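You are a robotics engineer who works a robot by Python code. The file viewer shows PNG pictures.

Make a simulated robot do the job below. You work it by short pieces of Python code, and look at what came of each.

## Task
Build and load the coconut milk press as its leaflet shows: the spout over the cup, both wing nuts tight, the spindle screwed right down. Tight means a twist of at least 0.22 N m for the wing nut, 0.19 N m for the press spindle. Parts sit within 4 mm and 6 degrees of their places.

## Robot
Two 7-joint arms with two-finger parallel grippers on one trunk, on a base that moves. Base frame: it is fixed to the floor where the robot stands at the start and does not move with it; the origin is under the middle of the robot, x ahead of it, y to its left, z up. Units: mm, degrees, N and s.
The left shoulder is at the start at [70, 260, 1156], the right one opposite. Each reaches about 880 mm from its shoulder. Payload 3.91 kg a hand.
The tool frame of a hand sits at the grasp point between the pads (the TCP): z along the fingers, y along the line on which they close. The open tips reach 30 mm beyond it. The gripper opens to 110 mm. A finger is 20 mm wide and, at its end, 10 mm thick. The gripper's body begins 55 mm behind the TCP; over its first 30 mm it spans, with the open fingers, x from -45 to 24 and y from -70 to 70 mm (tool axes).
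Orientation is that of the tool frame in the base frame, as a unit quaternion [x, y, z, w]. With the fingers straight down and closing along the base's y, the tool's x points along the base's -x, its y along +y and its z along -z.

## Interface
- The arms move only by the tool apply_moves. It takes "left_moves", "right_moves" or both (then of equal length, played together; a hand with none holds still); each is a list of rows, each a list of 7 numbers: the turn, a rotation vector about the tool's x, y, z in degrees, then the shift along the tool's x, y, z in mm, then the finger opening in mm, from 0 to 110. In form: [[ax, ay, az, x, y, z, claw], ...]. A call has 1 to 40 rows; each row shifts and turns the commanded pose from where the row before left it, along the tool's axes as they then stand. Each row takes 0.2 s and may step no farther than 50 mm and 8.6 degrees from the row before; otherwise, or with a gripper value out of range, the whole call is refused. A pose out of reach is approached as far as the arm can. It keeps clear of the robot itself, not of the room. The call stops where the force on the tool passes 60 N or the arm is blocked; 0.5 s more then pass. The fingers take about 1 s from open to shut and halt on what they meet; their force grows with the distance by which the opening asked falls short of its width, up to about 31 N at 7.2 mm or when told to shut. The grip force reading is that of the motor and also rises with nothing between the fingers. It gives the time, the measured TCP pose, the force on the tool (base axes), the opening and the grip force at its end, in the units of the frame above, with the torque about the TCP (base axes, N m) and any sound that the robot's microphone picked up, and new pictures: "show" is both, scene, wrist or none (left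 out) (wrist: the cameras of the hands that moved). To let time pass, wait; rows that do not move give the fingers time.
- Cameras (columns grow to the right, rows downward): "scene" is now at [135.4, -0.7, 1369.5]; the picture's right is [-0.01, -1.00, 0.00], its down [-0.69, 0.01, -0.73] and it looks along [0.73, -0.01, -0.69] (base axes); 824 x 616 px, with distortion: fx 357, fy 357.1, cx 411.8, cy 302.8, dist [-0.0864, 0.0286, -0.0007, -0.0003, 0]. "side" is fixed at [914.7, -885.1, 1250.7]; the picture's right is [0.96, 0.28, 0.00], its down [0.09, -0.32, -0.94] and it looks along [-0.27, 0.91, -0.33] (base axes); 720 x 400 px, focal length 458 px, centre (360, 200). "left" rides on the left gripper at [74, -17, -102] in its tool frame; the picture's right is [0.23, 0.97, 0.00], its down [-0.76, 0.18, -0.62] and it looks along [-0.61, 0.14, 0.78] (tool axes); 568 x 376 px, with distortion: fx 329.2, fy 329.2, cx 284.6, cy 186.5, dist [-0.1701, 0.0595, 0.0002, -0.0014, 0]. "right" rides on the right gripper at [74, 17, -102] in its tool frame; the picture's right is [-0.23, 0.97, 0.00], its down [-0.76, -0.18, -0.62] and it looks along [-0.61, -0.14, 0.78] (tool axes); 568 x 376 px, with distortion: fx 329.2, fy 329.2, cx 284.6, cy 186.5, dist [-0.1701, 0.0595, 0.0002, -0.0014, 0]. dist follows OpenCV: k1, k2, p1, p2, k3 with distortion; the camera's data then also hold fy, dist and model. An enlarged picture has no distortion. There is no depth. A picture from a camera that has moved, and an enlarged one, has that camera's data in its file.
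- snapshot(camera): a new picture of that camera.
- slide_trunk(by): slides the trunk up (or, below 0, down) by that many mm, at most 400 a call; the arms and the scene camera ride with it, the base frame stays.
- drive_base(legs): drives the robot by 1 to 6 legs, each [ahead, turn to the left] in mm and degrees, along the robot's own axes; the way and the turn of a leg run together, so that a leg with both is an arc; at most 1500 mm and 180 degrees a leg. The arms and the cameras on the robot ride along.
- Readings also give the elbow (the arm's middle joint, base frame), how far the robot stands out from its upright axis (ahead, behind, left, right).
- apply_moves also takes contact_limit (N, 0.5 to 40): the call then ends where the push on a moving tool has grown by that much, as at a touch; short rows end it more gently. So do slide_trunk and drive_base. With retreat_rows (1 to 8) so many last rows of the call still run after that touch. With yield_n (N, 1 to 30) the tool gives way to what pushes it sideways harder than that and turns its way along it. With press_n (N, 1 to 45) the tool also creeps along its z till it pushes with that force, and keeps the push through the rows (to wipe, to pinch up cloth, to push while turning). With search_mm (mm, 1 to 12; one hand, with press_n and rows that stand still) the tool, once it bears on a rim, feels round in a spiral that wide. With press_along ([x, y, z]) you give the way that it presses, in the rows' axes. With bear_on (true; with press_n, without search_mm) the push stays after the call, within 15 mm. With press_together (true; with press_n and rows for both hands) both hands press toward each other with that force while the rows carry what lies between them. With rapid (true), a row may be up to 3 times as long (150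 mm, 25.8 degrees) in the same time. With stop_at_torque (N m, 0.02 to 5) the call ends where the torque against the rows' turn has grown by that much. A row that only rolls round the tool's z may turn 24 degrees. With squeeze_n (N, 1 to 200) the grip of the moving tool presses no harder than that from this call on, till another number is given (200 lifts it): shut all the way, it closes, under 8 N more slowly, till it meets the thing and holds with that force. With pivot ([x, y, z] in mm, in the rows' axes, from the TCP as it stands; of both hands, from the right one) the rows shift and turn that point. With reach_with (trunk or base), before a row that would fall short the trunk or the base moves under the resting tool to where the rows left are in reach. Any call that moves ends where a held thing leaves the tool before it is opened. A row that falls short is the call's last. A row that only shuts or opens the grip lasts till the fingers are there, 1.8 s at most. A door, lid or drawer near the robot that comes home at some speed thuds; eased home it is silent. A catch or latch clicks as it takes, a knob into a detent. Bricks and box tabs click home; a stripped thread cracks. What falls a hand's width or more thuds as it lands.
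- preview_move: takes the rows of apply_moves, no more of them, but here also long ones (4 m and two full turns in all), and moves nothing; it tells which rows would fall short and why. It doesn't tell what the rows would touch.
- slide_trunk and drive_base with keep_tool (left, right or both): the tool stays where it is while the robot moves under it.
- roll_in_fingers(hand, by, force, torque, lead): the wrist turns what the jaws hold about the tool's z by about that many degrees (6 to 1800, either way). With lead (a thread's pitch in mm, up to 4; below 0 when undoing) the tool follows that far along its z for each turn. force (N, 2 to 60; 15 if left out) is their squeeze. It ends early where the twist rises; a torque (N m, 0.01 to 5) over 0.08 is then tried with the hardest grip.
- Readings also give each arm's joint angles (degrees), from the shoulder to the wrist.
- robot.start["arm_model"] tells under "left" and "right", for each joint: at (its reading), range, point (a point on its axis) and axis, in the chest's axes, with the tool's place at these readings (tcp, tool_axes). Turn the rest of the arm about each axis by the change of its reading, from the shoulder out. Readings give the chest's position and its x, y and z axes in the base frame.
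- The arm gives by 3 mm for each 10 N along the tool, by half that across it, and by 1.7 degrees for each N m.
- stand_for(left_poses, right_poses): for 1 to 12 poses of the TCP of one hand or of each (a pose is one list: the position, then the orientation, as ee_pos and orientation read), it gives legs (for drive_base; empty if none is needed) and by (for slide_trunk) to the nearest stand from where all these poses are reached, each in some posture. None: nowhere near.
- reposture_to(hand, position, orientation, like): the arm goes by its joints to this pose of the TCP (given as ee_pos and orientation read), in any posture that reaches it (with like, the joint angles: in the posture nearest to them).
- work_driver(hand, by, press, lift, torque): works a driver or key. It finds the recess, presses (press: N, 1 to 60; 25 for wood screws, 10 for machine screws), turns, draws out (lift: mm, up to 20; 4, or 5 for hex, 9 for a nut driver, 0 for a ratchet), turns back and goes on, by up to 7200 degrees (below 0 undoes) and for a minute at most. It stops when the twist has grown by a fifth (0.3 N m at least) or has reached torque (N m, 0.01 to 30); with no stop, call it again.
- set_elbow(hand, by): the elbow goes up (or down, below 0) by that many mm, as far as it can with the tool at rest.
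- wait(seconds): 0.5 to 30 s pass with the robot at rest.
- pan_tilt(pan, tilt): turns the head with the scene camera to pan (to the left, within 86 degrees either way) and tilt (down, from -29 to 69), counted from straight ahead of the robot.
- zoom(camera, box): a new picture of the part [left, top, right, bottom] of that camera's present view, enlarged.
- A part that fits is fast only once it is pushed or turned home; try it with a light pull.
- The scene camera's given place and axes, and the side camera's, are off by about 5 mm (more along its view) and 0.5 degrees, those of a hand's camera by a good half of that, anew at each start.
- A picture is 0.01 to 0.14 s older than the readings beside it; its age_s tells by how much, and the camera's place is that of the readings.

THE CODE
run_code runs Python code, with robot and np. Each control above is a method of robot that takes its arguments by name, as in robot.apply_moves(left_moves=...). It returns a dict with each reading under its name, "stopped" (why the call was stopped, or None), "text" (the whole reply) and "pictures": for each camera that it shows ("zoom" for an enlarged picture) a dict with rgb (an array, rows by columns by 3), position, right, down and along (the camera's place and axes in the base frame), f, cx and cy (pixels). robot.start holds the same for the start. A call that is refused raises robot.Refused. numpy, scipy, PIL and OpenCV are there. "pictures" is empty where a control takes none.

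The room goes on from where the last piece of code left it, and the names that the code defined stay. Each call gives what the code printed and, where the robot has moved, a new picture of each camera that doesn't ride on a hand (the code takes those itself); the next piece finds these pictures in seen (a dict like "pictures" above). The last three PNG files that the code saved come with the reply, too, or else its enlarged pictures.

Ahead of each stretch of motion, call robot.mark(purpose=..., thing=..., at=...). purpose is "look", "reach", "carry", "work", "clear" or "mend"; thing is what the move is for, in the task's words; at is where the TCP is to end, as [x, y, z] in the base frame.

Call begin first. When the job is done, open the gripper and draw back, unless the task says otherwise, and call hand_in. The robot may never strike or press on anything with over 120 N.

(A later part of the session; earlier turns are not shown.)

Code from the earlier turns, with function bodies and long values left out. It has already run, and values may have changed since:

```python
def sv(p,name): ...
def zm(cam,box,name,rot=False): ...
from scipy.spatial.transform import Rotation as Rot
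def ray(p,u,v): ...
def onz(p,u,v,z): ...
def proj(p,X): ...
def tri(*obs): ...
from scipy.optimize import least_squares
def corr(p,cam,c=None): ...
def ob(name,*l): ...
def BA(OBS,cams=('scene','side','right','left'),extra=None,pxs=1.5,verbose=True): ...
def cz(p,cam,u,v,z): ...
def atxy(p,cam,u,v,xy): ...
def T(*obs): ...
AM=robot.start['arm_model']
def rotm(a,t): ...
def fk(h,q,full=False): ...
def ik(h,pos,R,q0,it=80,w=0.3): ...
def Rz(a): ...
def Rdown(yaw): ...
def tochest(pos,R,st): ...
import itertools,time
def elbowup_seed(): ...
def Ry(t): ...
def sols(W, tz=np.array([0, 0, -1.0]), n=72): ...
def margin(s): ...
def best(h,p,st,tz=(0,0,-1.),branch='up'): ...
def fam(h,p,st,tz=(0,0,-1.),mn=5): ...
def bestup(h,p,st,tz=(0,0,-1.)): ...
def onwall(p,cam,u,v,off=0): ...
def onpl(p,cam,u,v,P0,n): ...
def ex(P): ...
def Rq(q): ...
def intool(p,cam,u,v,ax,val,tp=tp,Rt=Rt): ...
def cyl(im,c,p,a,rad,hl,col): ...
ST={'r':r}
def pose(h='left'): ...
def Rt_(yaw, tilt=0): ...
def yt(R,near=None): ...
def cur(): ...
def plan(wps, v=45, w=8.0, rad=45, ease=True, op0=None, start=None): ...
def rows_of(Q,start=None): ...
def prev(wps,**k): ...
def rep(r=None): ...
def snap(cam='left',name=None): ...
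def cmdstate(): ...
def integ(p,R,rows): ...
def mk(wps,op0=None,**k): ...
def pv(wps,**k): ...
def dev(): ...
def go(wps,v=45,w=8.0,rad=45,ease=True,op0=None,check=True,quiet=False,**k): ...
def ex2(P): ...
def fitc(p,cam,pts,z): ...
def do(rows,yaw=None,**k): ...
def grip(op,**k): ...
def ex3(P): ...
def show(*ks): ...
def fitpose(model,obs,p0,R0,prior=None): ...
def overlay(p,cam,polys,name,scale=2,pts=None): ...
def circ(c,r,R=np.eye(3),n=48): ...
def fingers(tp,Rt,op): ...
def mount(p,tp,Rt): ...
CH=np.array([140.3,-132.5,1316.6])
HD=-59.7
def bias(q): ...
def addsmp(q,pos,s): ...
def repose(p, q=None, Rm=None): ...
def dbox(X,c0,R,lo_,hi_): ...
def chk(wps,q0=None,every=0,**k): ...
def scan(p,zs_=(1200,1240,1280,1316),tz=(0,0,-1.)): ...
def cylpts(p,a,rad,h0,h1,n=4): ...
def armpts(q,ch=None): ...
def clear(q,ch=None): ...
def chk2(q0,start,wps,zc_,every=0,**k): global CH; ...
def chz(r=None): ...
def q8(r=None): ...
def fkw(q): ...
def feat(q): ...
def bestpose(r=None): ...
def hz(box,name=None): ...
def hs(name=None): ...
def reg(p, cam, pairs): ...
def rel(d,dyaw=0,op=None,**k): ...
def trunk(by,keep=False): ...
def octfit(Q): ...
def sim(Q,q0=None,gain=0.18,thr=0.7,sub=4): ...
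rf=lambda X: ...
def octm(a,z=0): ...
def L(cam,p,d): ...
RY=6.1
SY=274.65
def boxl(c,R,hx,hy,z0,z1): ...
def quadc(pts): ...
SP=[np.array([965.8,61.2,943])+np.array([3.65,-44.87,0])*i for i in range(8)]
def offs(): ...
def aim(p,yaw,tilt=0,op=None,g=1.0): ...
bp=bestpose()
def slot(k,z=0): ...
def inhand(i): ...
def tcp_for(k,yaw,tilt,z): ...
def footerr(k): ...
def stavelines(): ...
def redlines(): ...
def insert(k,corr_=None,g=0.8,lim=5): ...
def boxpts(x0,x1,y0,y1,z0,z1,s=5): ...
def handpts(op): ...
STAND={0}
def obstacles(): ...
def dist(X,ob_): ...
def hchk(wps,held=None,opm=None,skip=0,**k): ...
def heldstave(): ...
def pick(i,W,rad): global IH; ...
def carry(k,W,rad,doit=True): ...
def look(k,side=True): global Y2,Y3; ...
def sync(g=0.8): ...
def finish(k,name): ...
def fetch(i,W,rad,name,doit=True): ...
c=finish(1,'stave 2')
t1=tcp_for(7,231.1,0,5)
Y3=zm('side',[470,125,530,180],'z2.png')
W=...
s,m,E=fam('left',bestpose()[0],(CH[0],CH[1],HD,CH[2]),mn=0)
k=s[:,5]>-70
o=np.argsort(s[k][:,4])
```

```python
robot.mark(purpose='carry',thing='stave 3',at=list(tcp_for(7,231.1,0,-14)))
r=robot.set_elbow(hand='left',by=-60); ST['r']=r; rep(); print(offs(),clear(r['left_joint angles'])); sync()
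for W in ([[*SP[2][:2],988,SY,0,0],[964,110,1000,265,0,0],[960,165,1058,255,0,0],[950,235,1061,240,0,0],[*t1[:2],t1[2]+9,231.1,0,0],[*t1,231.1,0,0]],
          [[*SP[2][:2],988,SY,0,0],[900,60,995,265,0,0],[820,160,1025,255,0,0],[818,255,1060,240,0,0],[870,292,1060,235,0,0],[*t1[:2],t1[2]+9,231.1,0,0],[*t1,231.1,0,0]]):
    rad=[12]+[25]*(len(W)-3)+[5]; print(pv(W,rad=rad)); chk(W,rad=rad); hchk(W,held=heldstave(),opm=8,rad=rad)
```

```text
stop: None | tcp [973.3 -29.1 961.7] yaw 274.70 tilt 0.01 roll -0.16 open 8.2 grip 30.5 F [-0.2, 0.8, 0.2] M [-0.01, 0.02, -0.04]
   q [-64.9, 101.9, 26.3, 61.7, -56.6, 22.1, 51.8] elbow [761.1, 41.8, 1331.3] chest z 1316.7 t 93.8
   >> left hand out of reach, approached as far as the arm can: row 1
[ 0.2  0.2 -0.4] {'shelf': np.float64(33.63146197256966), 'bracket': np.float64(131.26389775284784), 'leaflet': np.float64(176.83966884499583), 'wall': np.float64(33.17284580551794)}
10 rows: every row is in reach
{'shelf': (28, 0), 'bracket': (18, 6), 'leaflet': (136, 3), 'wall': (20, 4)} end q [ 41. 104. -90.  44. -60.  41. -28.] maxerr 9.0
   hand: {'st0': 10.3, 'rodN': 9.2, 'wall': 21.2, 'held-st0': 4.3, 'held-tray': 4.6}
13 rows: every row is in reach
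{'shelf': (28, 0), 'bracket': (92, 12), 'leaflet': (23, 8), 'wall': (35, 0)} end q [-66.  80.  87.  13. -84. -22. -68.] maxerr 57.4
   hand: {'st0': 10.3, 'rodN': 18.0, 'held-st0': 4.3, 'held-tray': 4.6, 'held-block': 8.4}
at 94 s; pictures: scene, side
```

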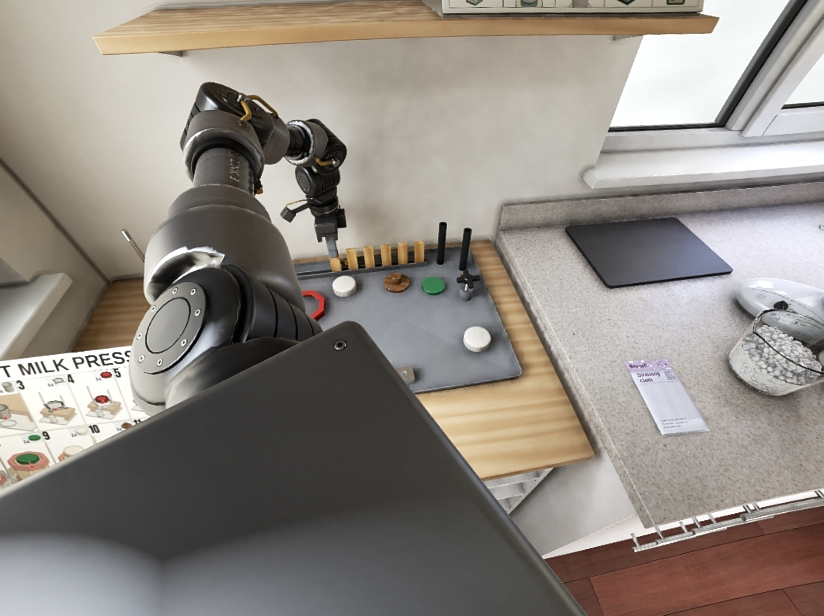

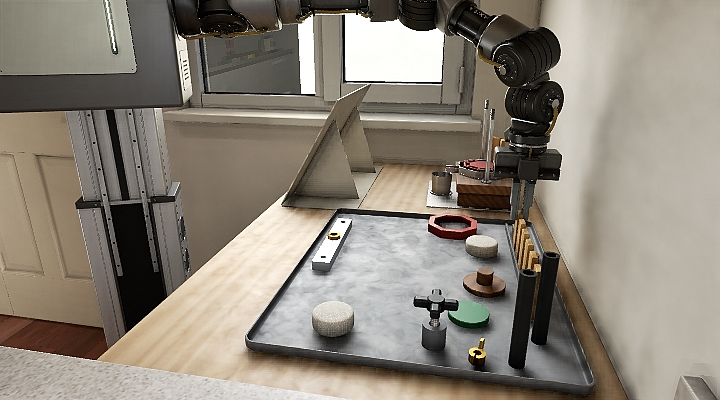

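```python
W=[[*SP[2][:2],988,SY,0,0],[963,110,998,262,0,0]]
r=go(W,rad=[12]); print(clear(r['left_joint angles'])); sync()
for W in ([[960,165,1058,255,0,0],[950,235,1061,240,0,0],[*t1[:2],t1[2]+9,231.1,0,0],[*t1,231.1,0,0]],):
    rad=[25]*(len(W)-2)+[5]; print(pv(W,rad=rad)); chk(W,rad=rad,every=1); hchk(W,held=heldstave(),opm=8,rad=rad)
```

```text
stop: None | tcp [962.9 109.7 996.3] yaw 262.13 tilt -0.10 roll -0.24 open 8.2 grip 31.1 F [0.1, 0.3, -0.3] M [0.03, 0.01, 0.01]
   q [-36.1, 84.9, 30.9, 43.8, -83.6, 1.1, 2.9] elbow [729.3, 118.1, 1286.6] chest z 1320.7 t 95.3
   >> left joints allow a turn about the tool's z of: [170.0, -170.0]
   meas-cmd [-0.1 -0.3 -1.7] [-0.06, 0.25, 0.13] right [158.4, -519.9, 1363.0]
{'shelf': np.float64(89.8551686861248), 'bracket': np.float64(92.21220781038684), 'leaflet': np.float64(133.97693370929696), 'wall': np.float64(31.50395687386993)}
7 rows: row 2, 3, 4, 5, 6 (row 2: joint 1, 5 at its end; short by 37.0 mm and 3.0 degrees
{'shelf': (31, 4), 'bracket': (20, 3), 'leaflet': (140, 0), 'wall': (20, 1)} end q [ 40. 104. -90.  44. -59.  42. -27.] maxerr 6.7
0 [ 962.  123. 1011.  260.    0.] [-65.  85.  58.  44. -84.   3.   0.] {'shelf': 77, 'bracket': 72, 'leaflet': 140, 'wall': 32}
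1 [ 961.  149. 1039.  257.    0.] [ -1.  92. -16.  33. -84.  16. -10.] {'shelf': 51, 'bracket': 43, 'leaflet': 157, 'wall': 20}
2 [ 958.  180. 1058.  252.    0.] [ 35. 100. -63.  45. -76.  24.  -8.] {'shelf': 33, 'bracket': 21, 'leaflet': 170, 'wall': 32}
3 [ 953.  212. 1060.  245.    0.] [ 31. 101. -67.  42. -72.  32. -17.] {'shelf': 31, 'bracket': 20, 'leaflet': 172, 'wall': 34}
4 [ 945.  243. 1061.  238.    0.] [ 32. 102. -76.  42. -66.  39. -23.] {'shelf': 31, 'bracket': 28, 'leaflet': 173, 'wall': 39}
5 [ 932.  267. 1060.  233.    0.] [ 37. 104. -85.  44. -62.  41. -27.] {'shelf': 32, 'bracket': 45, 'leaflet': 174, 'wall': 50}
6 [ 929.  273. 1051.  231.    0.] [ 40. 104. -90.  44. -59.  42. -27.] {'shelf': 38, 'bracket': 54, 'leaflet': 173, 'wall': 53}
   hand: {'st0': 10.3, 'rodN': 6.6, 'wall': 21.4, 'held-st0': 4.3, 'held-tray': 4.6}
at 95 s; pictures: scene, side
```

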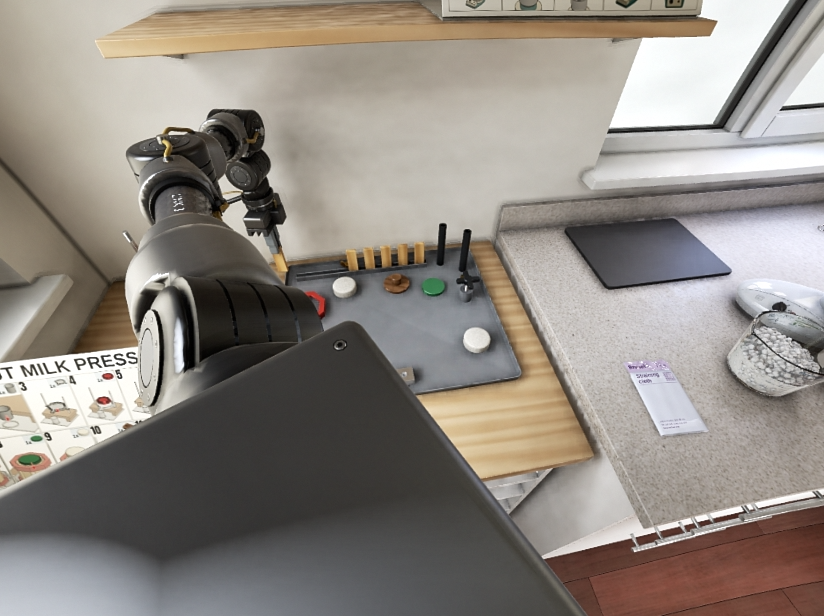

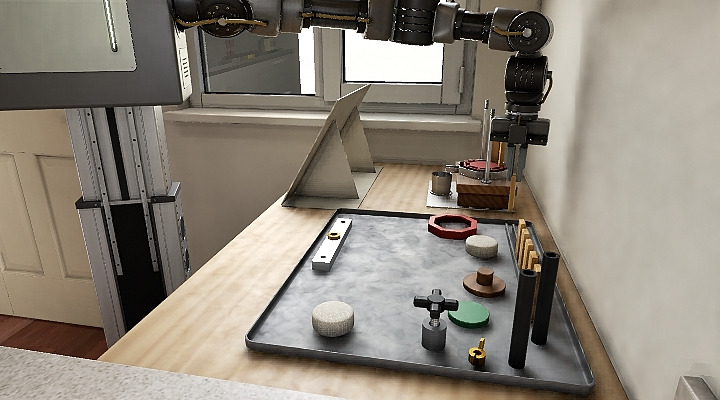

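```python
for first in ([963,110,1058,262,0,0],[955,120,1058,258,0,0],[963,125,1058,258,0,0],[945,110,1058,258,0,0],[963,135,1058,258,0,0]):
    W=[first,[952,235,1061,240,0,0],[*t1[:2],t1[2]+9,231.1,0,0],[*t1,231.1,0,0]]
    rad=[15,25,5]; print(first,pv(W,rad=rad,v=30)); chk(W,rad=rad,v=30); hchk(W,held=heldstave(),opm=8,rad=rad,v=30)
```

```text
[963, 110, 1058, 262, 0, 0] 10 rows: row 2, 3, 4, 5, 6, 8, 9 (row 2: joint 1, 5 at its end; short by 24.0 mm and 0.0 degrees
{'shelf': (19, 4), 'bracket': (27, 5), 'leaflet': (140, 0), 'wall': (17, 1)} end q [ 33. 106. -90.  49. -50.  45. -19.] maxerr 12.7
   hand: {'st0': 10.3, 'rodN': 13.9, 'wall': 22.6, 'held-st0': 4.3, 'held-tray': 4.6}
[955, 120, 1058, 258, 0, 0] 9 rows: row 2, 3, 4, 7, 8 (row 2: joint 1, 5 at its end; short by 29.0 mm and 2.0 degrees
{'shelf': (19, 3), 'bracket': (27, 5), 'leaflet': (140, 0), 'wall': (19, 1)} end q [ 33. 106. -90.  49. -50.  45. -19.] maxerr 13.2
   hand: {'st0': 10.3, 'rodN': 13.7, 'wall': 23.2, 'held-st0': 4.3, 'held-tray': 4.6}
[963, 125, 1058, 258, 0, 0] 9 rows: row 2, 3, 4, 5, 6, 7, 8 (row 2: joint 1, 5 at its end; short by 26.0 mm and 2.0 degrees
{'shelf': (22, 4), 'bracket': (26, 5), 'leaflet': (140, 0), 'wall': (19, 1)} end q [ 35. 106. -90.  48. -52.  44. -21.] maxerr 8.1
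   hand: {'st0': 10.3, 'rodN': 13.7, 'wall': 21.5, 'held-st0': 4.3, 'held-tray': 4.6}
[945, 110, 1058, 258, 0, 0] 10 rows: row 2, 3 (row 2: joint 1, 5 at its end; short by 27.0 mm and 2.0 degrees
{'shelf': (17, 4), 'bracket': (28, 5), 'leaflet': (139, 0), 'wall': (23, 1)} end q [ 32. 106. -90.  50. -49.  45. -18.] maxerr 24.0
   hand: {'st0': 10.3, 'rodN': 13.9, 'wall': 23.2, 'held-st0': 4.3, 'held-tray': 4.6}
[963, 135, 1058, 258, 0, 0] 9 rows: row 2, 3, 4, 5, 6, 7, 8 (row 2: joint 1, 5 at its end; short by 24.0 mm and 1.0 degrees
{'shelf': (23, 4), 'bracket': (25, 4), 'leaflet': (140, 0), 'wall': (18, 1)} end q [ 35. 106. -90.  48. -53.  44. -22.] maxerr 7.8
   hand: {'st0': 10.3, 'rodN': 13.6, 'wall': 20.7, 'held-st0': 4.3, 'held-tray': 4.6}
at 95 s; pictures: scene, side
```

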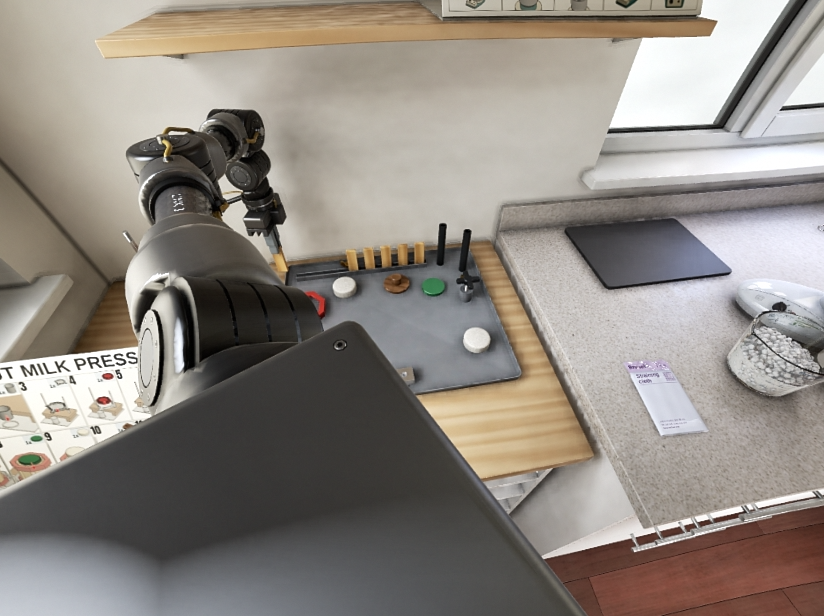

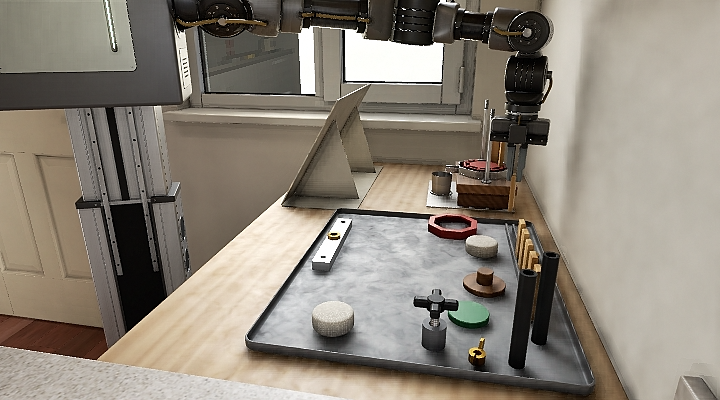

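```python
def selfm(q0,steps=60,sgn=1):
    q=np.array(q0,float); p0,R0=fk('left',q); out=[]; last=None
    for i in range(steps):
        p,R,pts,axs=fk('left',q,True); J=np.r_[np.cross(axs,p-pts).T,200*axs.T]; n=np.linalg.svd(J)[2][-1]
        if last is None: n*=np.sign((np.cross(axs[:3],pts[3]-pts[:3]).T@n[:3])[2])*sgn
        elif n@last<0: n=-n
        last=n; q=q+5*n
        for _ in range(3):
            p,R,pts,axs=fk('left',q,True); J=np.r_[np.cross(axs,p-pts).T,200*axs.T]; q=q+np.degrees(np.linalg.pinv(J)@np.r_[p0-p,200*Rot.from_matrix(R0@R.T).as_rotvec()])
        out.append(np.r_[q,Rz(HD)@fk('left',q,True)[2][3]+CH])
    return np.array(out)
print(np.round(selfm(ST['r']['left_joint angles'])[::5]))
```

```text
[[ -40.   85.   33.   44.  -83.    3.    4.  732.  120. 1290.]
 [ -60.   86.   47.   47.  -80.    8.    7.  732.  121. 1299.]
 [ -79.   87.   62.   48.  -77.   10.    8.  733.  121. 1305.]
 [ -98.   87.   78.   50.  -76.   13.   10.  733.  121. 1310.]
 [-117.   87.   94.   51.  -74.   15.   12.  733.  121. 1315.]
 [-136.   86.  110.   52.  -71.   18.   14.  733.  121. 1322.]
 [-155.   85.  124.   55.  -67.   21.   18.  734.  119. 1331.]
 [-174.   82.  133.   58.  -58.   27.   24.  735.  114. 1349.]
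 [-188.   78.  135.   63.  -44.   33.   35.  739.  101. 1373.]
 [-200.   73.  133.   67.  -27.   37.   47.  744.   82. 1392.]
 [-211.   69.  130.   68.   -9.   39.   59.  750.   58. 1403.]
 [-221.   66.  126.   68.    9.   39.   72.  758.   33. 1402.]]
at 95 s; pictures: none, as the robot has not moved
```

```python
def qchk(wps,**k):
    Q=mk(wps,**k); qs=sim(Q); cl=[clear(q) for q in qs]
    return {kk:int(min(c[kk] for c in cl)) for kk in cl[0]},np.round(qs[-1]),round(max(np.linalg.norm(fkw(q)[0]-s[:3]) for q,s in zip(qs,Q)),1)
for first in ([963,85,1005],[963,85,1025],[963,65,1000],[963,65,1020],[970,85,1010],[970,70,1005],[963,45,995]):
    W=[first+[262,0,0],[960,160,1058,255,0,0],[952,235,1061,240,0,0],[*t1[:2],t1[2]+9,231.1,0,0],[*t1,231.1,0,0]]
    rad=[5,20,25,5]; print(first,pv(W,rad=rad,v=30),*qchk(W,rad=rad,v=30))
```

```text
[963, 85, 1005] 10 rows: row 2, 3, 4, 5, 6, 7, 8, 9 (row 2: joint 1, 5 at its end; short by 4.0 mm and 0.0 degrees {'shelf': 24, 'bracket': 25, 'leaflet': 136, 'wall': 18} [ 35. 106. -90.  48. -53.  44. -22.] 10.8
[963, 85, 1025] 10 rows: row 2, 3, 4, 5, 6, 7, 8, 9 (row 2: joint 1, 5 at its end; short by 17.0 mm and 0.0 degrees {'shelf': 21, 'bracket': 28, 'leaflet': 139, 'wall': 25} [ 33. 106. -90.  49. -50.  45. -19.] 11.1
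[963, 65, 1000] 11 rows: row 3, 4, 5, 6, 7, 8, 9, 10 (row 3: joint 1, 5 at its end; short by 4.0 mm and 0.0 degrees {'shelf': 23, 'bracket': 26, 'leaflet': 134, 'wall': 18} [ 35. 106. -90.  48. -52.  44. -21.] 11.7
[963, 65, 1020] 11 rows: row 3, 4, 5, 6, 7, 8, 9, 10 (row 3: joint 1, 5 at its end; short by 21.0 mm and 2.0 degrees {'shelf': 20, 'bracket': 28, 'leaflet': 137, 'wall': 26} [ 33. 106. -90.  49. -49.  45. -19.] 12.1
[970, 85, 1010] 10 rows: row 3, 4, 5, 6, 7, 8, 9 (row 3: joint 1, 5 at its end; short by 27.0 mm and 2.0 degrees {'shelf': 23, 'bracket': 26, 'leaflet': 138, 'wall': 19} [ 35. 106. -90.  48. -52.  44. -21.] 6.0
[970, 70, 1005] 11 rows: row 3, 4, 5, 6, 7, 8, 9, 10 (row 3: joint 1, 5 at its end; short by 7.0 mm and 0.0 degrees {'shelf': 23, 'bracket': 26, 'leaflet': 136, 'wall': 19} [ 34. 106. -90.  48. -52.  44. -21.] 6.5
[963, 45, 995] 12 rows: row 4, 5, 6, 7, 8, 9, 10, 11 (row 4: joint 1, 5 at its end; short by 6.0 mm and 0.0 degrees {'shelf': 23, 'bracket': 26, 'leaflet': 133, 'wall': 20} [ 35. 106. -90.  48. -52.  44. -21.] 14.1
at 95 s; pictures: scene, side
```

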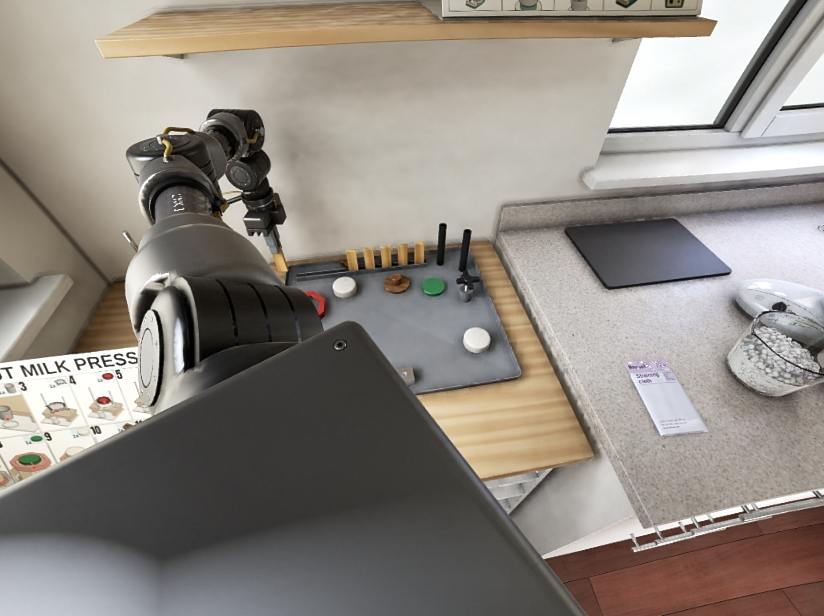

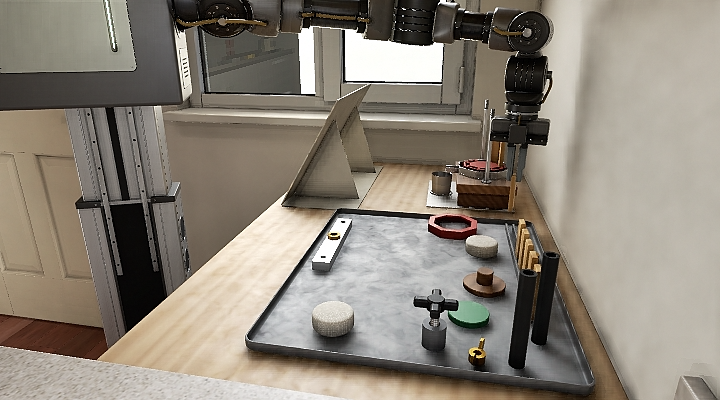

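```python
def postures(p,yaw,tilt=0,mn=3):
    R=Rt_(yaw,tilt); s,m,E=fam('left',p,(CH[0],CH[1],HD,CH[2]),tz=R[:,2],mn=mn); out=[]
    for a in s[s[:,5]>-70]:
        R0=fkw(list(a)+[0])[1]; M=R0.T@R; j7=-np.degrees(np.arctan2(M[1,0],M[0,0])); out.append(list(a)+[j7])
    return np.array(out)
def jpath(q1,held=None,opm=8,q0=None):
    q0=np.array(ST['r']['left_joint angles'] if q0 is None else q0); o=obstacles(); b={}; tr=[]
    for t in np.linspace(0,1,25):
        q=q0+(q1-q0)*t; p,R=fkw(q); X=handpts(opm)@R.T+p; tr.append(np.r_[p,np.degrees(np.arccos(-R[2,2]))])
        if held is not None: X=np.r_[X,held@R.T+p]
        d={n:dist(X,v) for n,v in o.items()}; d['hwall']=(1057-X[:,0]-0.086*X[:,1]).min(); d['low']=X[:,2].min()-882; d.update(clear(q))
        for n,v in d.items(): b[n]=min(b.get(n,999),v)
    return {n:int(v) for n,v in b.items() if v<60},np.array(tr)
for tgt in ([930,120,1030],[900,120,1020],[950,130,1050]):
    A=postures(tgt,255); A=A[(A[:,0]>0)&(A[:,2]<0)&(A[:,4]<-45)&(A[:,1]>90)]
    for a in A[np.argsort(A[:,4])][::2]:
        b,tr=jpath(a,heldstave()); print(tgt,np.round(a),b,'mid',tr[12])
```

```text
code88:9: RuntimeWarning: invalid value encountered in arccos
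  q=q0+(q1-q0)*t; p,R=fkw(q); X=handpts(opm)@R.T+p; tr.append(np.r_[p,np.degrees(np.arccos(-R[2,2]))])
[930, 120, 1030] [ 69. 102. -85.  66. -78.  10.  10.] {'rodN': 22, 'block': 56, 'hwall': 8, 'low': 12, 'shelf': 36, 'wall': 26} mid [ 984.5   62.7 1047.7    4.1]
[930, 120, 1030] [ 34. 105. -69.  72. -61.  22.  20.] {'rodN': 22, 'block': 56, 'hwall': 5, 'low': 12, 'shelf': 28, 'bracket': 58, 'wall': 25} mid [ 987.9   55.  1028.9    4.5]
[900, 120, 1020] [ 79. 107. -92.  76. -78.   6.  15.] {'rodN': 12, 'block': 52, 'hwall': 7, 'low': 12, 'shelf': 24, 'bracket': 56, 'wall': 27} mid [ 986.2   57.9 1067.2    6.9]
[900, 120, 1020] [ 41. 109. -77.  82. -58.  19.  25.] {'rodN': 12, 'block': 52, 'hwall': 4, 'low': 12, 'shelf': 24, 'wall': 26} mid [ 989.2   45.5 1037.1    6.8]
[950, 130, 1050] [ 49. 100. -68.  57. -78.  15.   5.] {'rodN': 26, 'block': 54, 'hwall': 8, 'low': 12, 'shelf': 35, 'bracket': 47, 'wall': 24} mid [ 981.8   72.  1036.8    1.9]
[950, 130, 1050] [ 24. 105. -59.  64. -64.  27.  15.] {'rodN': 26, 'block': 54, 'hwall': 4, 'low': 12, 'shelf': 19, 'bracket': 49, 'wall': 22} mid [ 987.4   65.9 1028.1    3. ]
[950, 130, 1050] [  9. 109. -58.  68. -49.  34.  25.] {'rodN': 26, 'block': 54, 'hwall': -2, 'low': 12, 'shelf': 5, 'bracket': 48, 'wall': 19} mid [ 997.2   60.8 1022.6    5. ]
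at 95 s; pictures: none, as the robot has not moved
```

```python
for first in ([930,70,998],[900,60,995],[880,90,995],[920,100,990],[900,20,990]):
    print(first,pv([first+[258,0,0]]),*qchk([first+[258,0,0]]))
    W=[first+[258,0,0],[820,160,1025,255,0,0],[818,255,1060,240,0,0],[870,292,1060,235,0,0],[*t1[:2],t1[2]+9,231.1,0,0],[*t1,231.1,0,0]]
    rad=[20,25,25,25,5]; print('     ',pv(W,rad=rad),*qchk(W,rad=rad))
```

```text
[930, 70, 998] 2 rows: every row is in reach {'shelf': 92, 'bracket': 100, 'leaflet': 129, 'wall': 50} [-66.  80.  62.  67. -84.  -2.  16.] 0.9
      11 rows: row 2, 3, 4, 5, 6, 7, 11 (row 2: joint 1, 5 at its end; short by 25.0 mm and 2.0 degrees {'shelf': 81, 'bracket': 92, 'leaflet': 23, 'wall': 48} [-66.  80.  87.  13. -84. -22. -68.] 57.8
[900, 60, 995] 4 rows: row 3, 4 (row 3: joint 1, 5 at its end; short by 24.0 mm and 1.0 degrees {'shelf': 93, 'bracket': 97, 'leaflet': 118, 'wall': 46} [-66.  76.  63.  78. -84.  -5.  22.] 7.2
      11 rows: row 2, 3, 4, 5, 6, 7 (row 2: joint 1, 5 at its end; short by 28.0 mm and 1.0 degrees {'shelf': 81, 'bracket': 92, 'leaflet': 23, 'wall': 52} [-66.  80.  87.  13. -84. -22. -68.] 59.7
[880, 90, 995] 4 rows: row 2, 3, 4 (row 2: joint 1, 5 at its end; short by 20.0 mm and 1.0 degrees {'shelf': 94, 'bracket': 95, 'leaflet': 105, 'wall': 50} [-66.  69.  66.  81. -84.  -8.  20.] 16.1
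      11 rows: row 2, 3, 4, 5, 6, 7, 11 (row 2: joint 1, 5 at its end; short by 36.0 mm and 2.0 degrees {'shelf': 81, 'bracket': 92, 'leaflet': 23, 'wall': 55} [-66.  80.  87.  13. -84. -22. -68.] 56.5
[920, 100, 990] 1 rows: row 1 (row 1: joint 1, 5 at its end; short by 8.0 mm and 1.0 degrees {'shelf': 106, 'bracket': 109, 'leaflet': 120, 'wall': 73} [-66.  77.  63.  66. -84.  -3.  12.] 2.5
      10 rows: row 2, 3, 4, 5, 6, 10 (row 2: joint 1, 5 at its end; short by 37.0 mm and 2.0 degrees {'shelf': 81, 'bracket': 92, 'leaflet': 23, 'wall': 56} [-66.  80.  87.  13. -84. -22. -68.] 59.8
[900, 20, 990] 4 rows: every row is in reach {'shelf': 93, 'bracket': 101, 'leaflet': 125, 'wall': 46} [-63.  80.  58.  81. -84.  -4.  29.] 0.1
      13 rows: row 4, 5, 6, 7, 8, 9, 10 (row 4: joint 1, 5 at its end; short by 42.0 mm and 1.0 degrees {'shelf': 81, 'bracket': 92, 'leaflet': 23, 'wall': 47} [-66.  80.  87.  13. -84. -22. -68.] 56.8
at 95 s; pictures: scene, side
```

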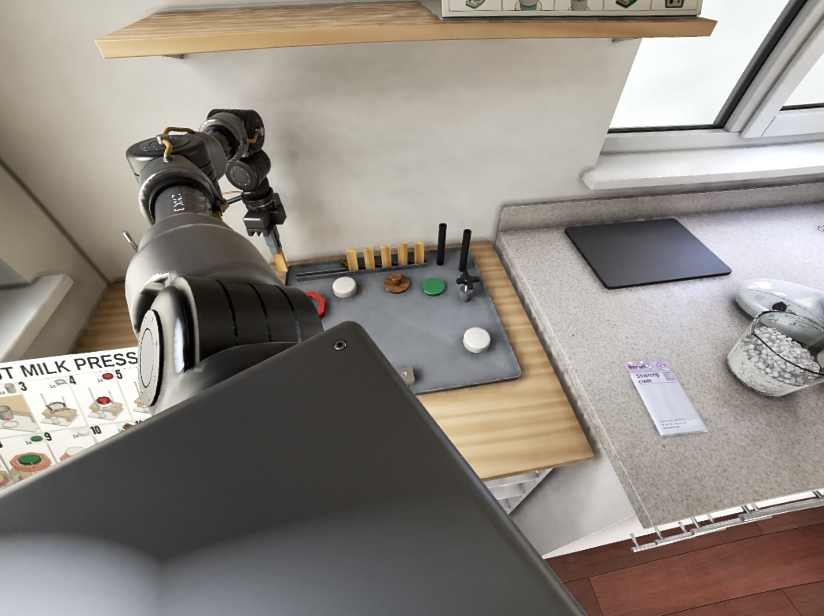

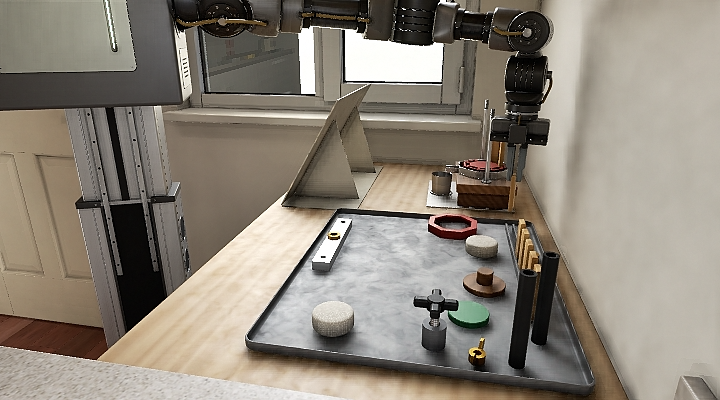

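```python
def ikfix(p,yaw,tilt,j,val,q0):
    R=Rt_(yaw,tilt); idx=[i for i in range(7) if i!=j]
    def f(x):
        q=np.insert(x,j,val); pp_,RR=fkw(q); return np.r_[pp_-p,200*Rot.from_matrix(RR@R.T).as_rotvec()]
    s=least_squares(f,np.array(q0,float)[idx]); return np.insert(s.x,j,val),np.linalg.norm(s.fun)
res=[]
for tgt in itertools.product((935,950,963),(70,90,110),(1000,1015,1030)):
    for j1 in (20,45):
        q,e=ikfix(np.array(tgt,float),258,0,0,j1,[j1,90,-j1-20,52,-72,15,10])
        if e<0.1 and q[4]>-81:
            b,tr=jpath(q,heldstave()); res.append((b['hwall'],tgt,np.round(q),b,tr[12].round()))
res.sort(key=lambda x:-x[0])
for x in res[:8]: print(x)
```

```text
(15, (950, 70, 1030), array([ 45.,  97., -62.,  64., -77.,  12.,  18.]), {'rodN': 26, 'hwall': 15, 'low': 12, 'shelf': 43, 'wall': 28}, array([ 977.,   51., 1021.,    2.]))
(15, (963, 70, 1000), array([ 20.,  94., -45.,  59., -70.,  16.,  17.]), {'rodN': 26, 'hwall': 15, 'low': 11, 'shelf': 47, 'wall': 28}, array([975.,  65., 997.,   1.]))
(15, (963, 70, 1000), array([ 45.,  93., -64.,  57., -75.,  12.,  14.]), {'rodN': 26, 'hwall': 15, 'low': 11, 'shelf': 56, 'wall': 28}, array([975.,  63., 999.,   1.]))
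(15, (963, 70, 1015), array([ 45.,  93., -61.,  57., -78.,  11.,  13.]), {'rodN': 26, 'hwall': 15, 'low': 12, 'shelf': 53, 'wall': 28}, array([ 975.,   61., 1007.,    1.]))
(15, (963, 70, 1030), array([ 45.,  94., -58.,  57., -81.,   9.,  12.]), {'rodN': 26, 'hwall': 15, 'low': 12, 'shelf': 50, 'wall': 28}, array([ 974.,   60., 1014.,    0.]))
(14, (950, 70, 1000), array([ 45.,  96., -68.,  64., -71.,  13.,  19.]), {'rodN': 26, 'hwall': 14, 'low': 12, 'shelf': 49, 'wall': 29}, array([ 977.,   54., 1005.,    2.]))
(14, (950, 70, 1015), array([ 45.,  96., -65.,  65., -74.,  13.,  19.]), {'rodN': 26, 'hwall': 14, 'low': 12, 'shelf': 46, 'wall': 28}, array([ 977.,   53., 1013.,    2.]))
(14, (963, 70, 1015), array([ 20.,  95., -43.,  60., -72.,  16.,  17.]), {'rodN': 26, 'hwall': 14, 'low': 12, 'shelf': 42, 'wall': 28}, array([ 976.,   62., 1005.,    1.]))
at 95 s; pictures: none, as the robot has not moved
```

```python
def repost(p,yaw,tilt,like):
    r=robot.reposture_to(hand='left',position=[float(x) for x in p],orientation=Rot.from_matrix(Rt_(yaw,tilt)).as_quat().tolist(),like=[float(x) for x in like])
    ST['r']=r; ST['yaw']=yaw; ST['cmd']=(np.array(p,float),Rt_(yaw,tilt)); rep(); print(offs(),{k:int(v) for k,v in clear(r['left_joint angles']).items()})
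q,e=ikfix(np.array([952.,72,1028]),258,0,0,45,[45,97,-62,64,-77,12,18]); print(q,e,jpath(q,heldstave())[0])
robot.mark(purpose='mend',thing='arm posture, on the way with stave 3',at=[952,72,1028])
repost([952,72,1028],258,0,q); sync()
robot.mark(purpose='carry',thing='stave 3',at=list(tcp_for(7,231.1,0,-14)))
W=[[958,160,1058,252,0,0],[952,235,1061,240,0,0],[*t1[:2],t1[2]+9,231.1,0,0],[*t1,231.1,0,0]]
carry(7,W,[25,25,5],doit=False)
```

```text
[ 45.   96.7 -62.3  63.3 -76.7  11.8  16.9] 2.832025541543489e-13 {'rodN': 26, 'hwall': 14, 'low': 12, 'shelf': 44, 'wall': 28}
stop: None | tcp [ 953.7   71.1 1028.2] yaw 258.07 tilt 0.13 roll -0.34 open 8.2 grip 30.8 F [-0.7, 0.4, -0.9] M [0.0, -0.03, 0.01]
   q [40.3, 96.3, -58.7, 62.5, -76.2, 12.6, 16.9] elbow [728.9, 126.1, 1340.9] chest z 1320.2 t 98.6
[ 1.2 -0.6  2.1] {'shelf': 45, 'bracket': 80, 'leaflet': 163, 'wall': 45}
7 rows: every row is in reach
{'shelf': (25, 3), 'bracket': (23, 3), 'leaflet': (167, 0), 'wall': (33, 3)} end q [ 37. 105. -90.  47. -55.  43. -23.] maxerr 0.2
   hand: {'st0': 10.3, 'rodN': 12.0, 'wall': 23.4, 'held-st0': 4.3, 'held-tray': 4.6}
at 99 s; pictures: scene, side
```

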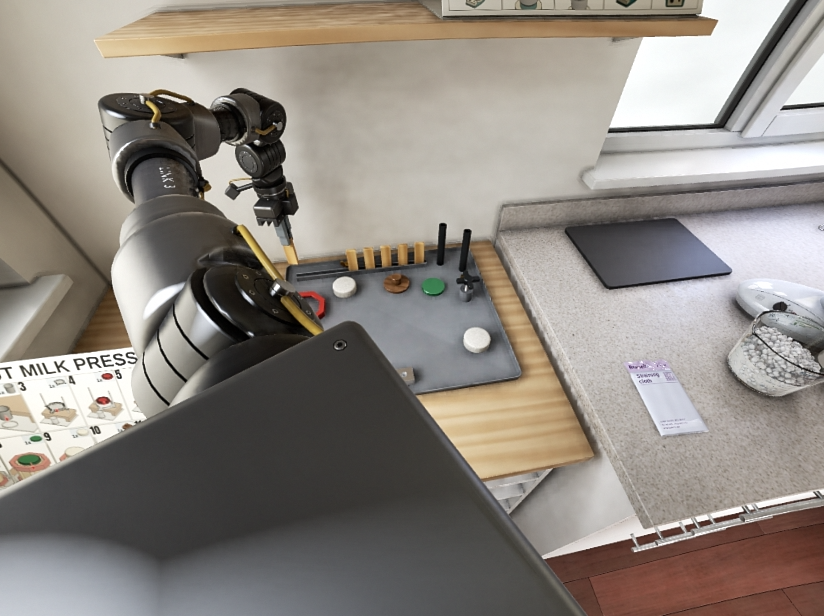

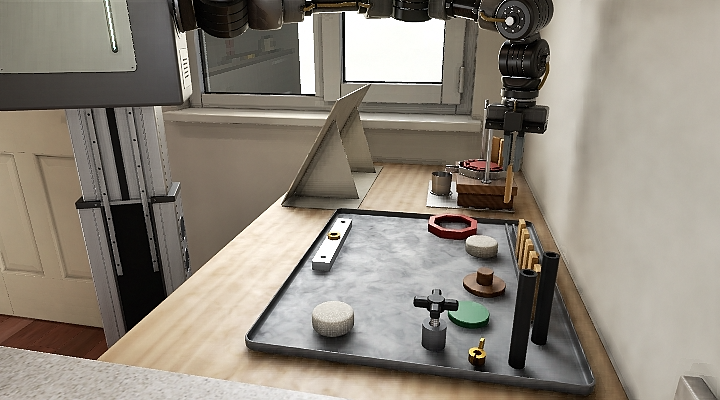

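```python
r=go(W,rad=[25,25,5],quiet=True); print(r['stopped'],r['left_joint angles'],'foot-slot',footerr(7),'meas-best',pose()[0]-bestpose()[0]); look(7)
```

```text
None [37.2, 105.6, -90.9, 47.9, -53.8, 42.7, -22.4] foot-slot [-1.4 -0.6  4.9] meas-best [-0.8 -0.8 -1.1]
at 101 s; pictures: scene, side, z1.png, z2.png
```

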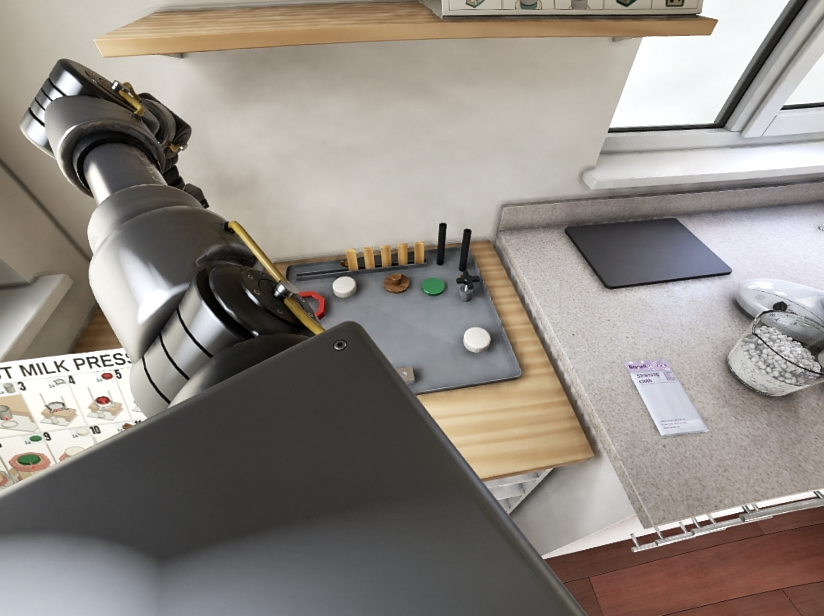

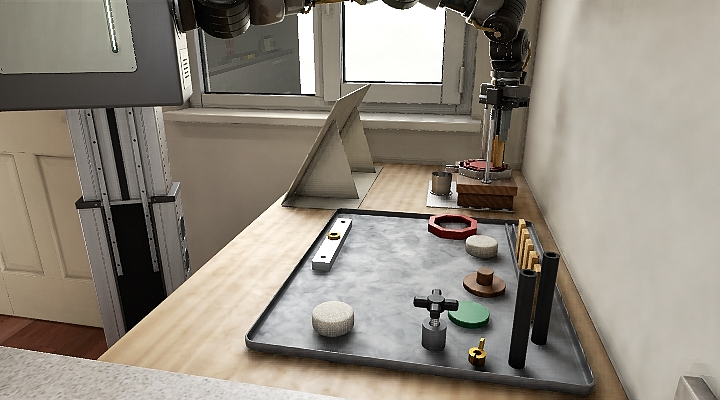

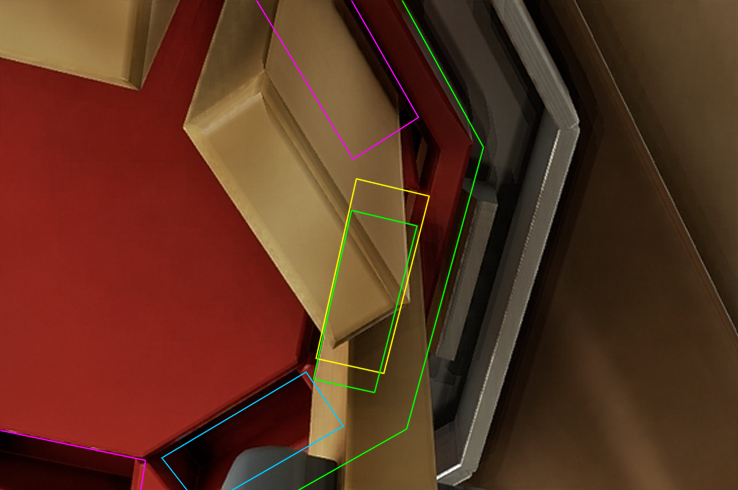

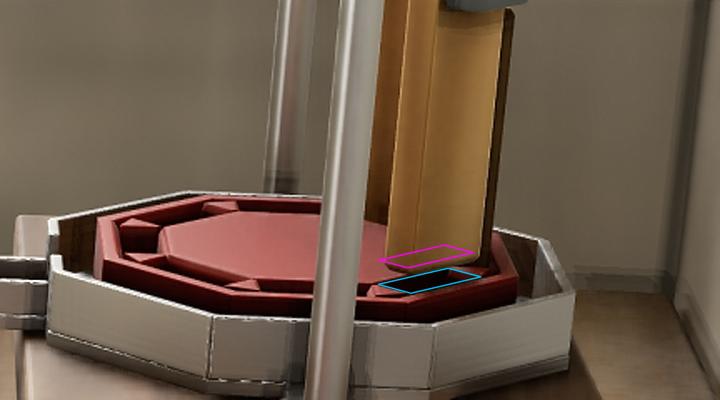

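```python
def stavefull():
    a,b=stavelines(); return [np.array([a[i],b[i]]) for i in range(4)]+[b]
Y3=zm('side',[470,125,530,175]); bp=bestpose(); overlay(Y3,'side',stavefull()+fingers(*bp,8)+[boxl(slot(7),Rz(RY+45*7),5.1,13.2,0,0)[0]],'z2.png',1.8)
```

```text
Traceback (most recent call last):
  File "code93", line 3, in <module>
    Y3=zm('side',[470,125,530,175]); bp=bestpose(); overlay(Y3,'side',stavefull()+fingers(*bp,8)+[boxl(slot(7),Rz(RY+45*7),5.1,13.2,0,0)[0]],'z2.png',1.8)
TypeError: zm() missing 1 required positional argument: 'name'
at 101 s; pictures: none, as the robot has not moved
```

```python
def zm(cam,box,name=None):
    p=robot.zoom(camera=cam,box=box)['pictures']['zoom']
    if name: sv(p,name)
    return p
Y3=zm('side',[470,125,530,175]); bp=bestpose(); overlay(Y3,'side',stavefull()+fingers(*bp,8)+[boxl(slot(7),Rz(RY+45*7),5.1,13.2,0,0)[0]],'z2.png',1.6)
```

```text
at 101 s; pictures: z2.png
```

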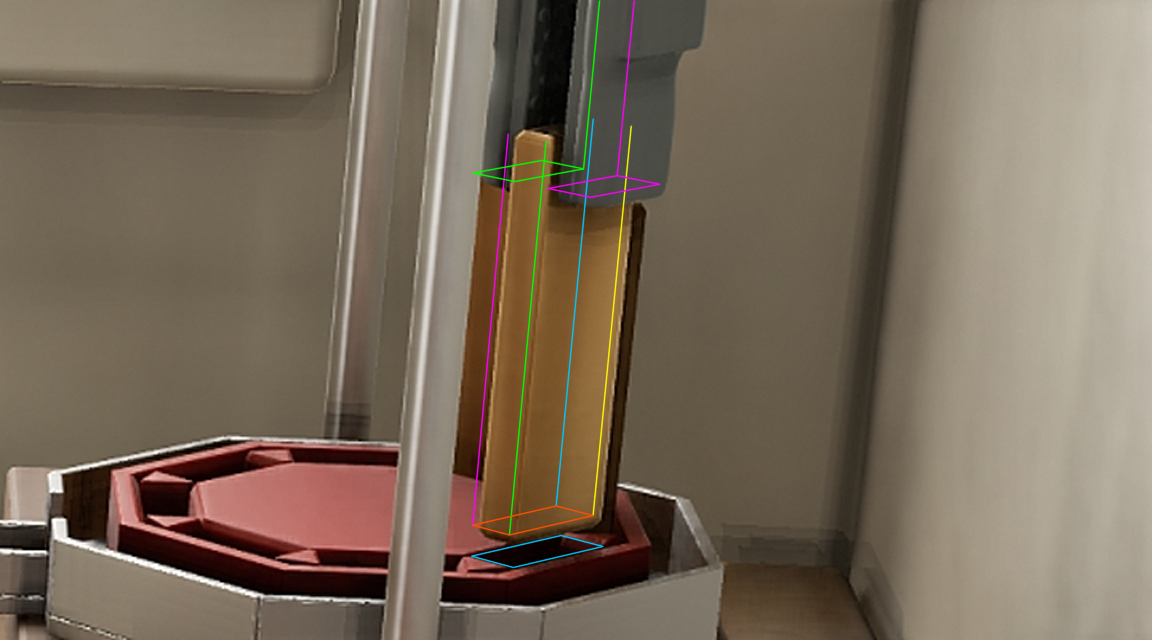

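```python
def finish(k,name,corr_=None):
    e=insert(k,corr_,g=0.7); assert e[2]<-11.5,'not seated'
    STAND.add(k); c=cmdstate(); robot.mark(purpose='clear',thing=name,at=[c[0],c[1],1060]); do([[0,0,0,0,0,0,17]]); sync(); return cmdstate()
c=finish(7,'stave 3',[0.4,0.6])
def grasp_tcp(i,tilt,d=17): return SP[i]-Rt_(SY,tilt)@[0,0,d]
g=grasp_tcp(3,30,16); print(g)
for via in ([[850,280,1060,235,5,22],[815,170,1020,250,15,22],[850,20,985,268,25,22]],[[850,280,1060,235,5,22],[800,170,1000,250,15,22],[820,-30,975,268,25,22]],[[950,235,1061,250,0,20],[958,160,1055,265,10,22],[962,90,995,272,22,22]]):
    W=[[c[0],c[1],1062,231,0,17]]+via+[[g[0]-2,g[1],g[2]+32,SY,30,22],[*g,SY,30,22]]
    rad=[8,30,40,40,15]; print(pv(W,rad=rad),*qchk(W,rad=rad)); hchk(W,rad=rad)
```

```text
stop foot-slot [ -0.1  -0.3 -15.8] F [0.0, -0.1, 1.0] q [40.1, 103.7, -95.4, 46.6, -51.3, 43.0, -21.1]
[977.4 -81.4 956.9]
14 rows: row 12, 13, 14 (row 12: joint 1 at its end; short by 19.0 mm and 1.0 degrees {'shelf': 8, 'bracket': 50, 'leaflet': 163, 'wall': 54} [-66. 131.  -7.  72. -42.  29.  83.] 36.6
   hand: {'st0': 7.1, 'st7': 3.6, 'rodN': 8.4}
16 rows: row 14, 15, 16 (row 14: joint 1 at its end; short by 24.0 mm and 1.0 degrees {'shelf': 8, 'bracket': 51, 'leaflet': 160, 'wall': 54} [-66. 131.  -7.  72. -41.  29.  83.] 35.0
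   hand: {'st0': 7.1, 'st7': 3.6, 'rodN': 8.4}
13 rows: row 10, 11, 12, 13 (row 10: joint 1 at its end; short by 5.0 mm and 0.0 degrees {'shelf': 16, 'bracket': 23, 'leaflet': 156, 'wall': 37} [-66. 130.  -6.  73. -41.  27.  83.] 31.3
   hand: {'st0': 7.1, 'st7': 3.6, 'rodN': 8.4}
at 103 s; pictures: scene, side
```

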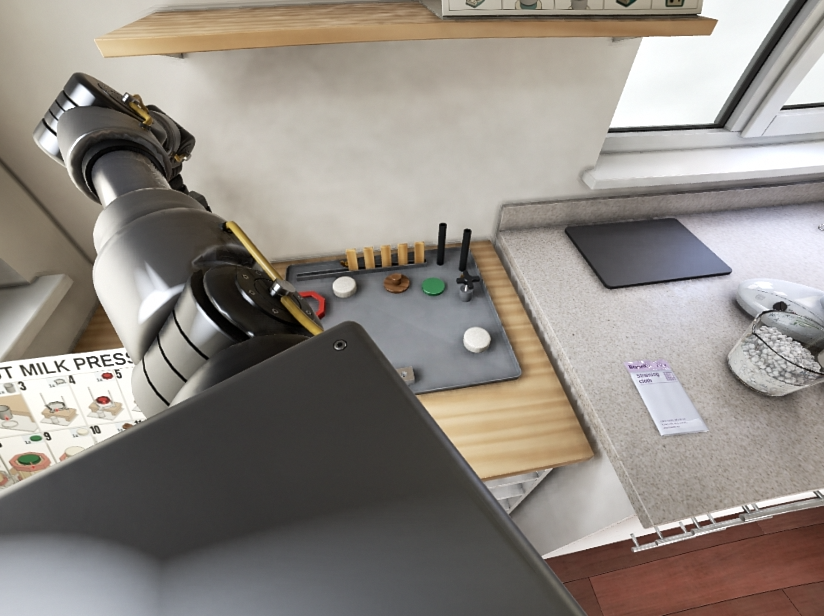

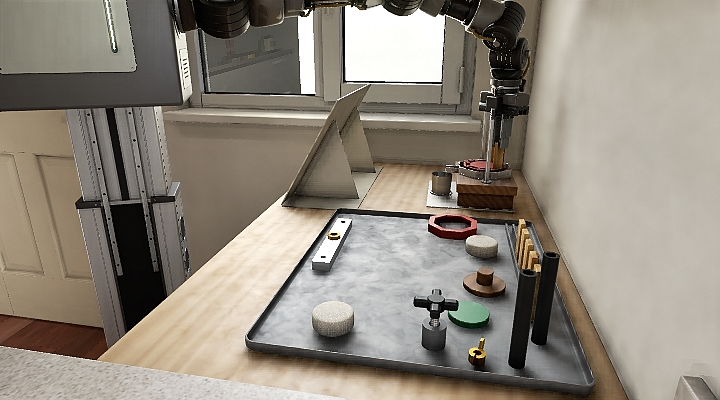

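```python
def ev(W,rad,q0=None,start=None):
    Q=plan(W,rad=rad,start=cmdstate() if start is None else start); qs=sim(Q,q0); cl=[clear(q) for q in qs]
    err=max(np.linalg.norm(fkw(q)[0]-s[:3]) for q,s in zip(qs,Q)); lo,hi=np.array(AM['left']['range']).T
    return dict(n=len(Q),err=round(err,1),shelf=int(min(min(c['shelf'],c['bracket']) for c in cl)),leaf=int(min(c['leaflet'] for c in cl)),j1=(int(qs[:,0].min()),int(qs[:,0].max())),j5=int(qs[:,4].min()),q4=int(qs[:,3].min()),end=np.round(qs[-1]).astype(int).tolist())
g=grasp_tcp(3,-30,16); print(g)
t0=time.time()
for x2,z2,x3,z3 in ((790,960,860,950),(760,945,830,935),(800,990,900,965),(820,1000,940,985)):
    W=[[c[0],c[1],1062,231,0,17],[825,285,1060,240,-5,22],[x2,170,z2,255,-15,22],[x3,20,z3,268,-25,22],[g[0]-6,g[1]+4,g[2]+36,SY,-30,22],[*g,SY,-30,22]]
    rad=[8,30,40,40,15]; print((x2,z2,x3,z3),ev(W,rad),pv(W,rad=rad))
print(time.time()-t0)
```

```text
[976.1 -65.4 956.9]
(790, 960, 860, 950) {'n': 15, 'err': np.float64(0.2), 'shelf': 32, 'leaf': 134, 'j1': (35, 91), 'j5': -56, 'q4': 47, 'end': [86, 90, -120, 64, -34, 35, 53]} 15 rows: every row is in reach
(760, 945, 830, 935) {'n': 16, 'err': np.float64(0.2), 'shelf': 32, 'leaf': 128, 'j1': (35, 94), 'j5': -56, 'q4': 47, 'end': [88, 90, -123, 64, -34, 35, 53]} 16 rows: every row is in reach
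(800, 990, 900, 965) {'n': 15, 'err': np.float64(0.2), 'shelf': 33, 'leaf': 140, 'j1': (35, 87), 'j5': -57, 'q4': 47, 'end': [82, 90, -116, 64, -34, 35, 53]} 15 rows: every row is in reach
(820, 1000, 940, 985) {'n': 14, 'err': np.float64(0.2), 'shelf': 32, 'leaf': 144, 'j1': (35, 82), 'j5': -57, 'q4': 47, 'end': [78, 90, -112, 64, -34, 35, 53]} 14 rows: every row is in reach
2.1481218338012695
at 103 s; pictures: scene, side
```

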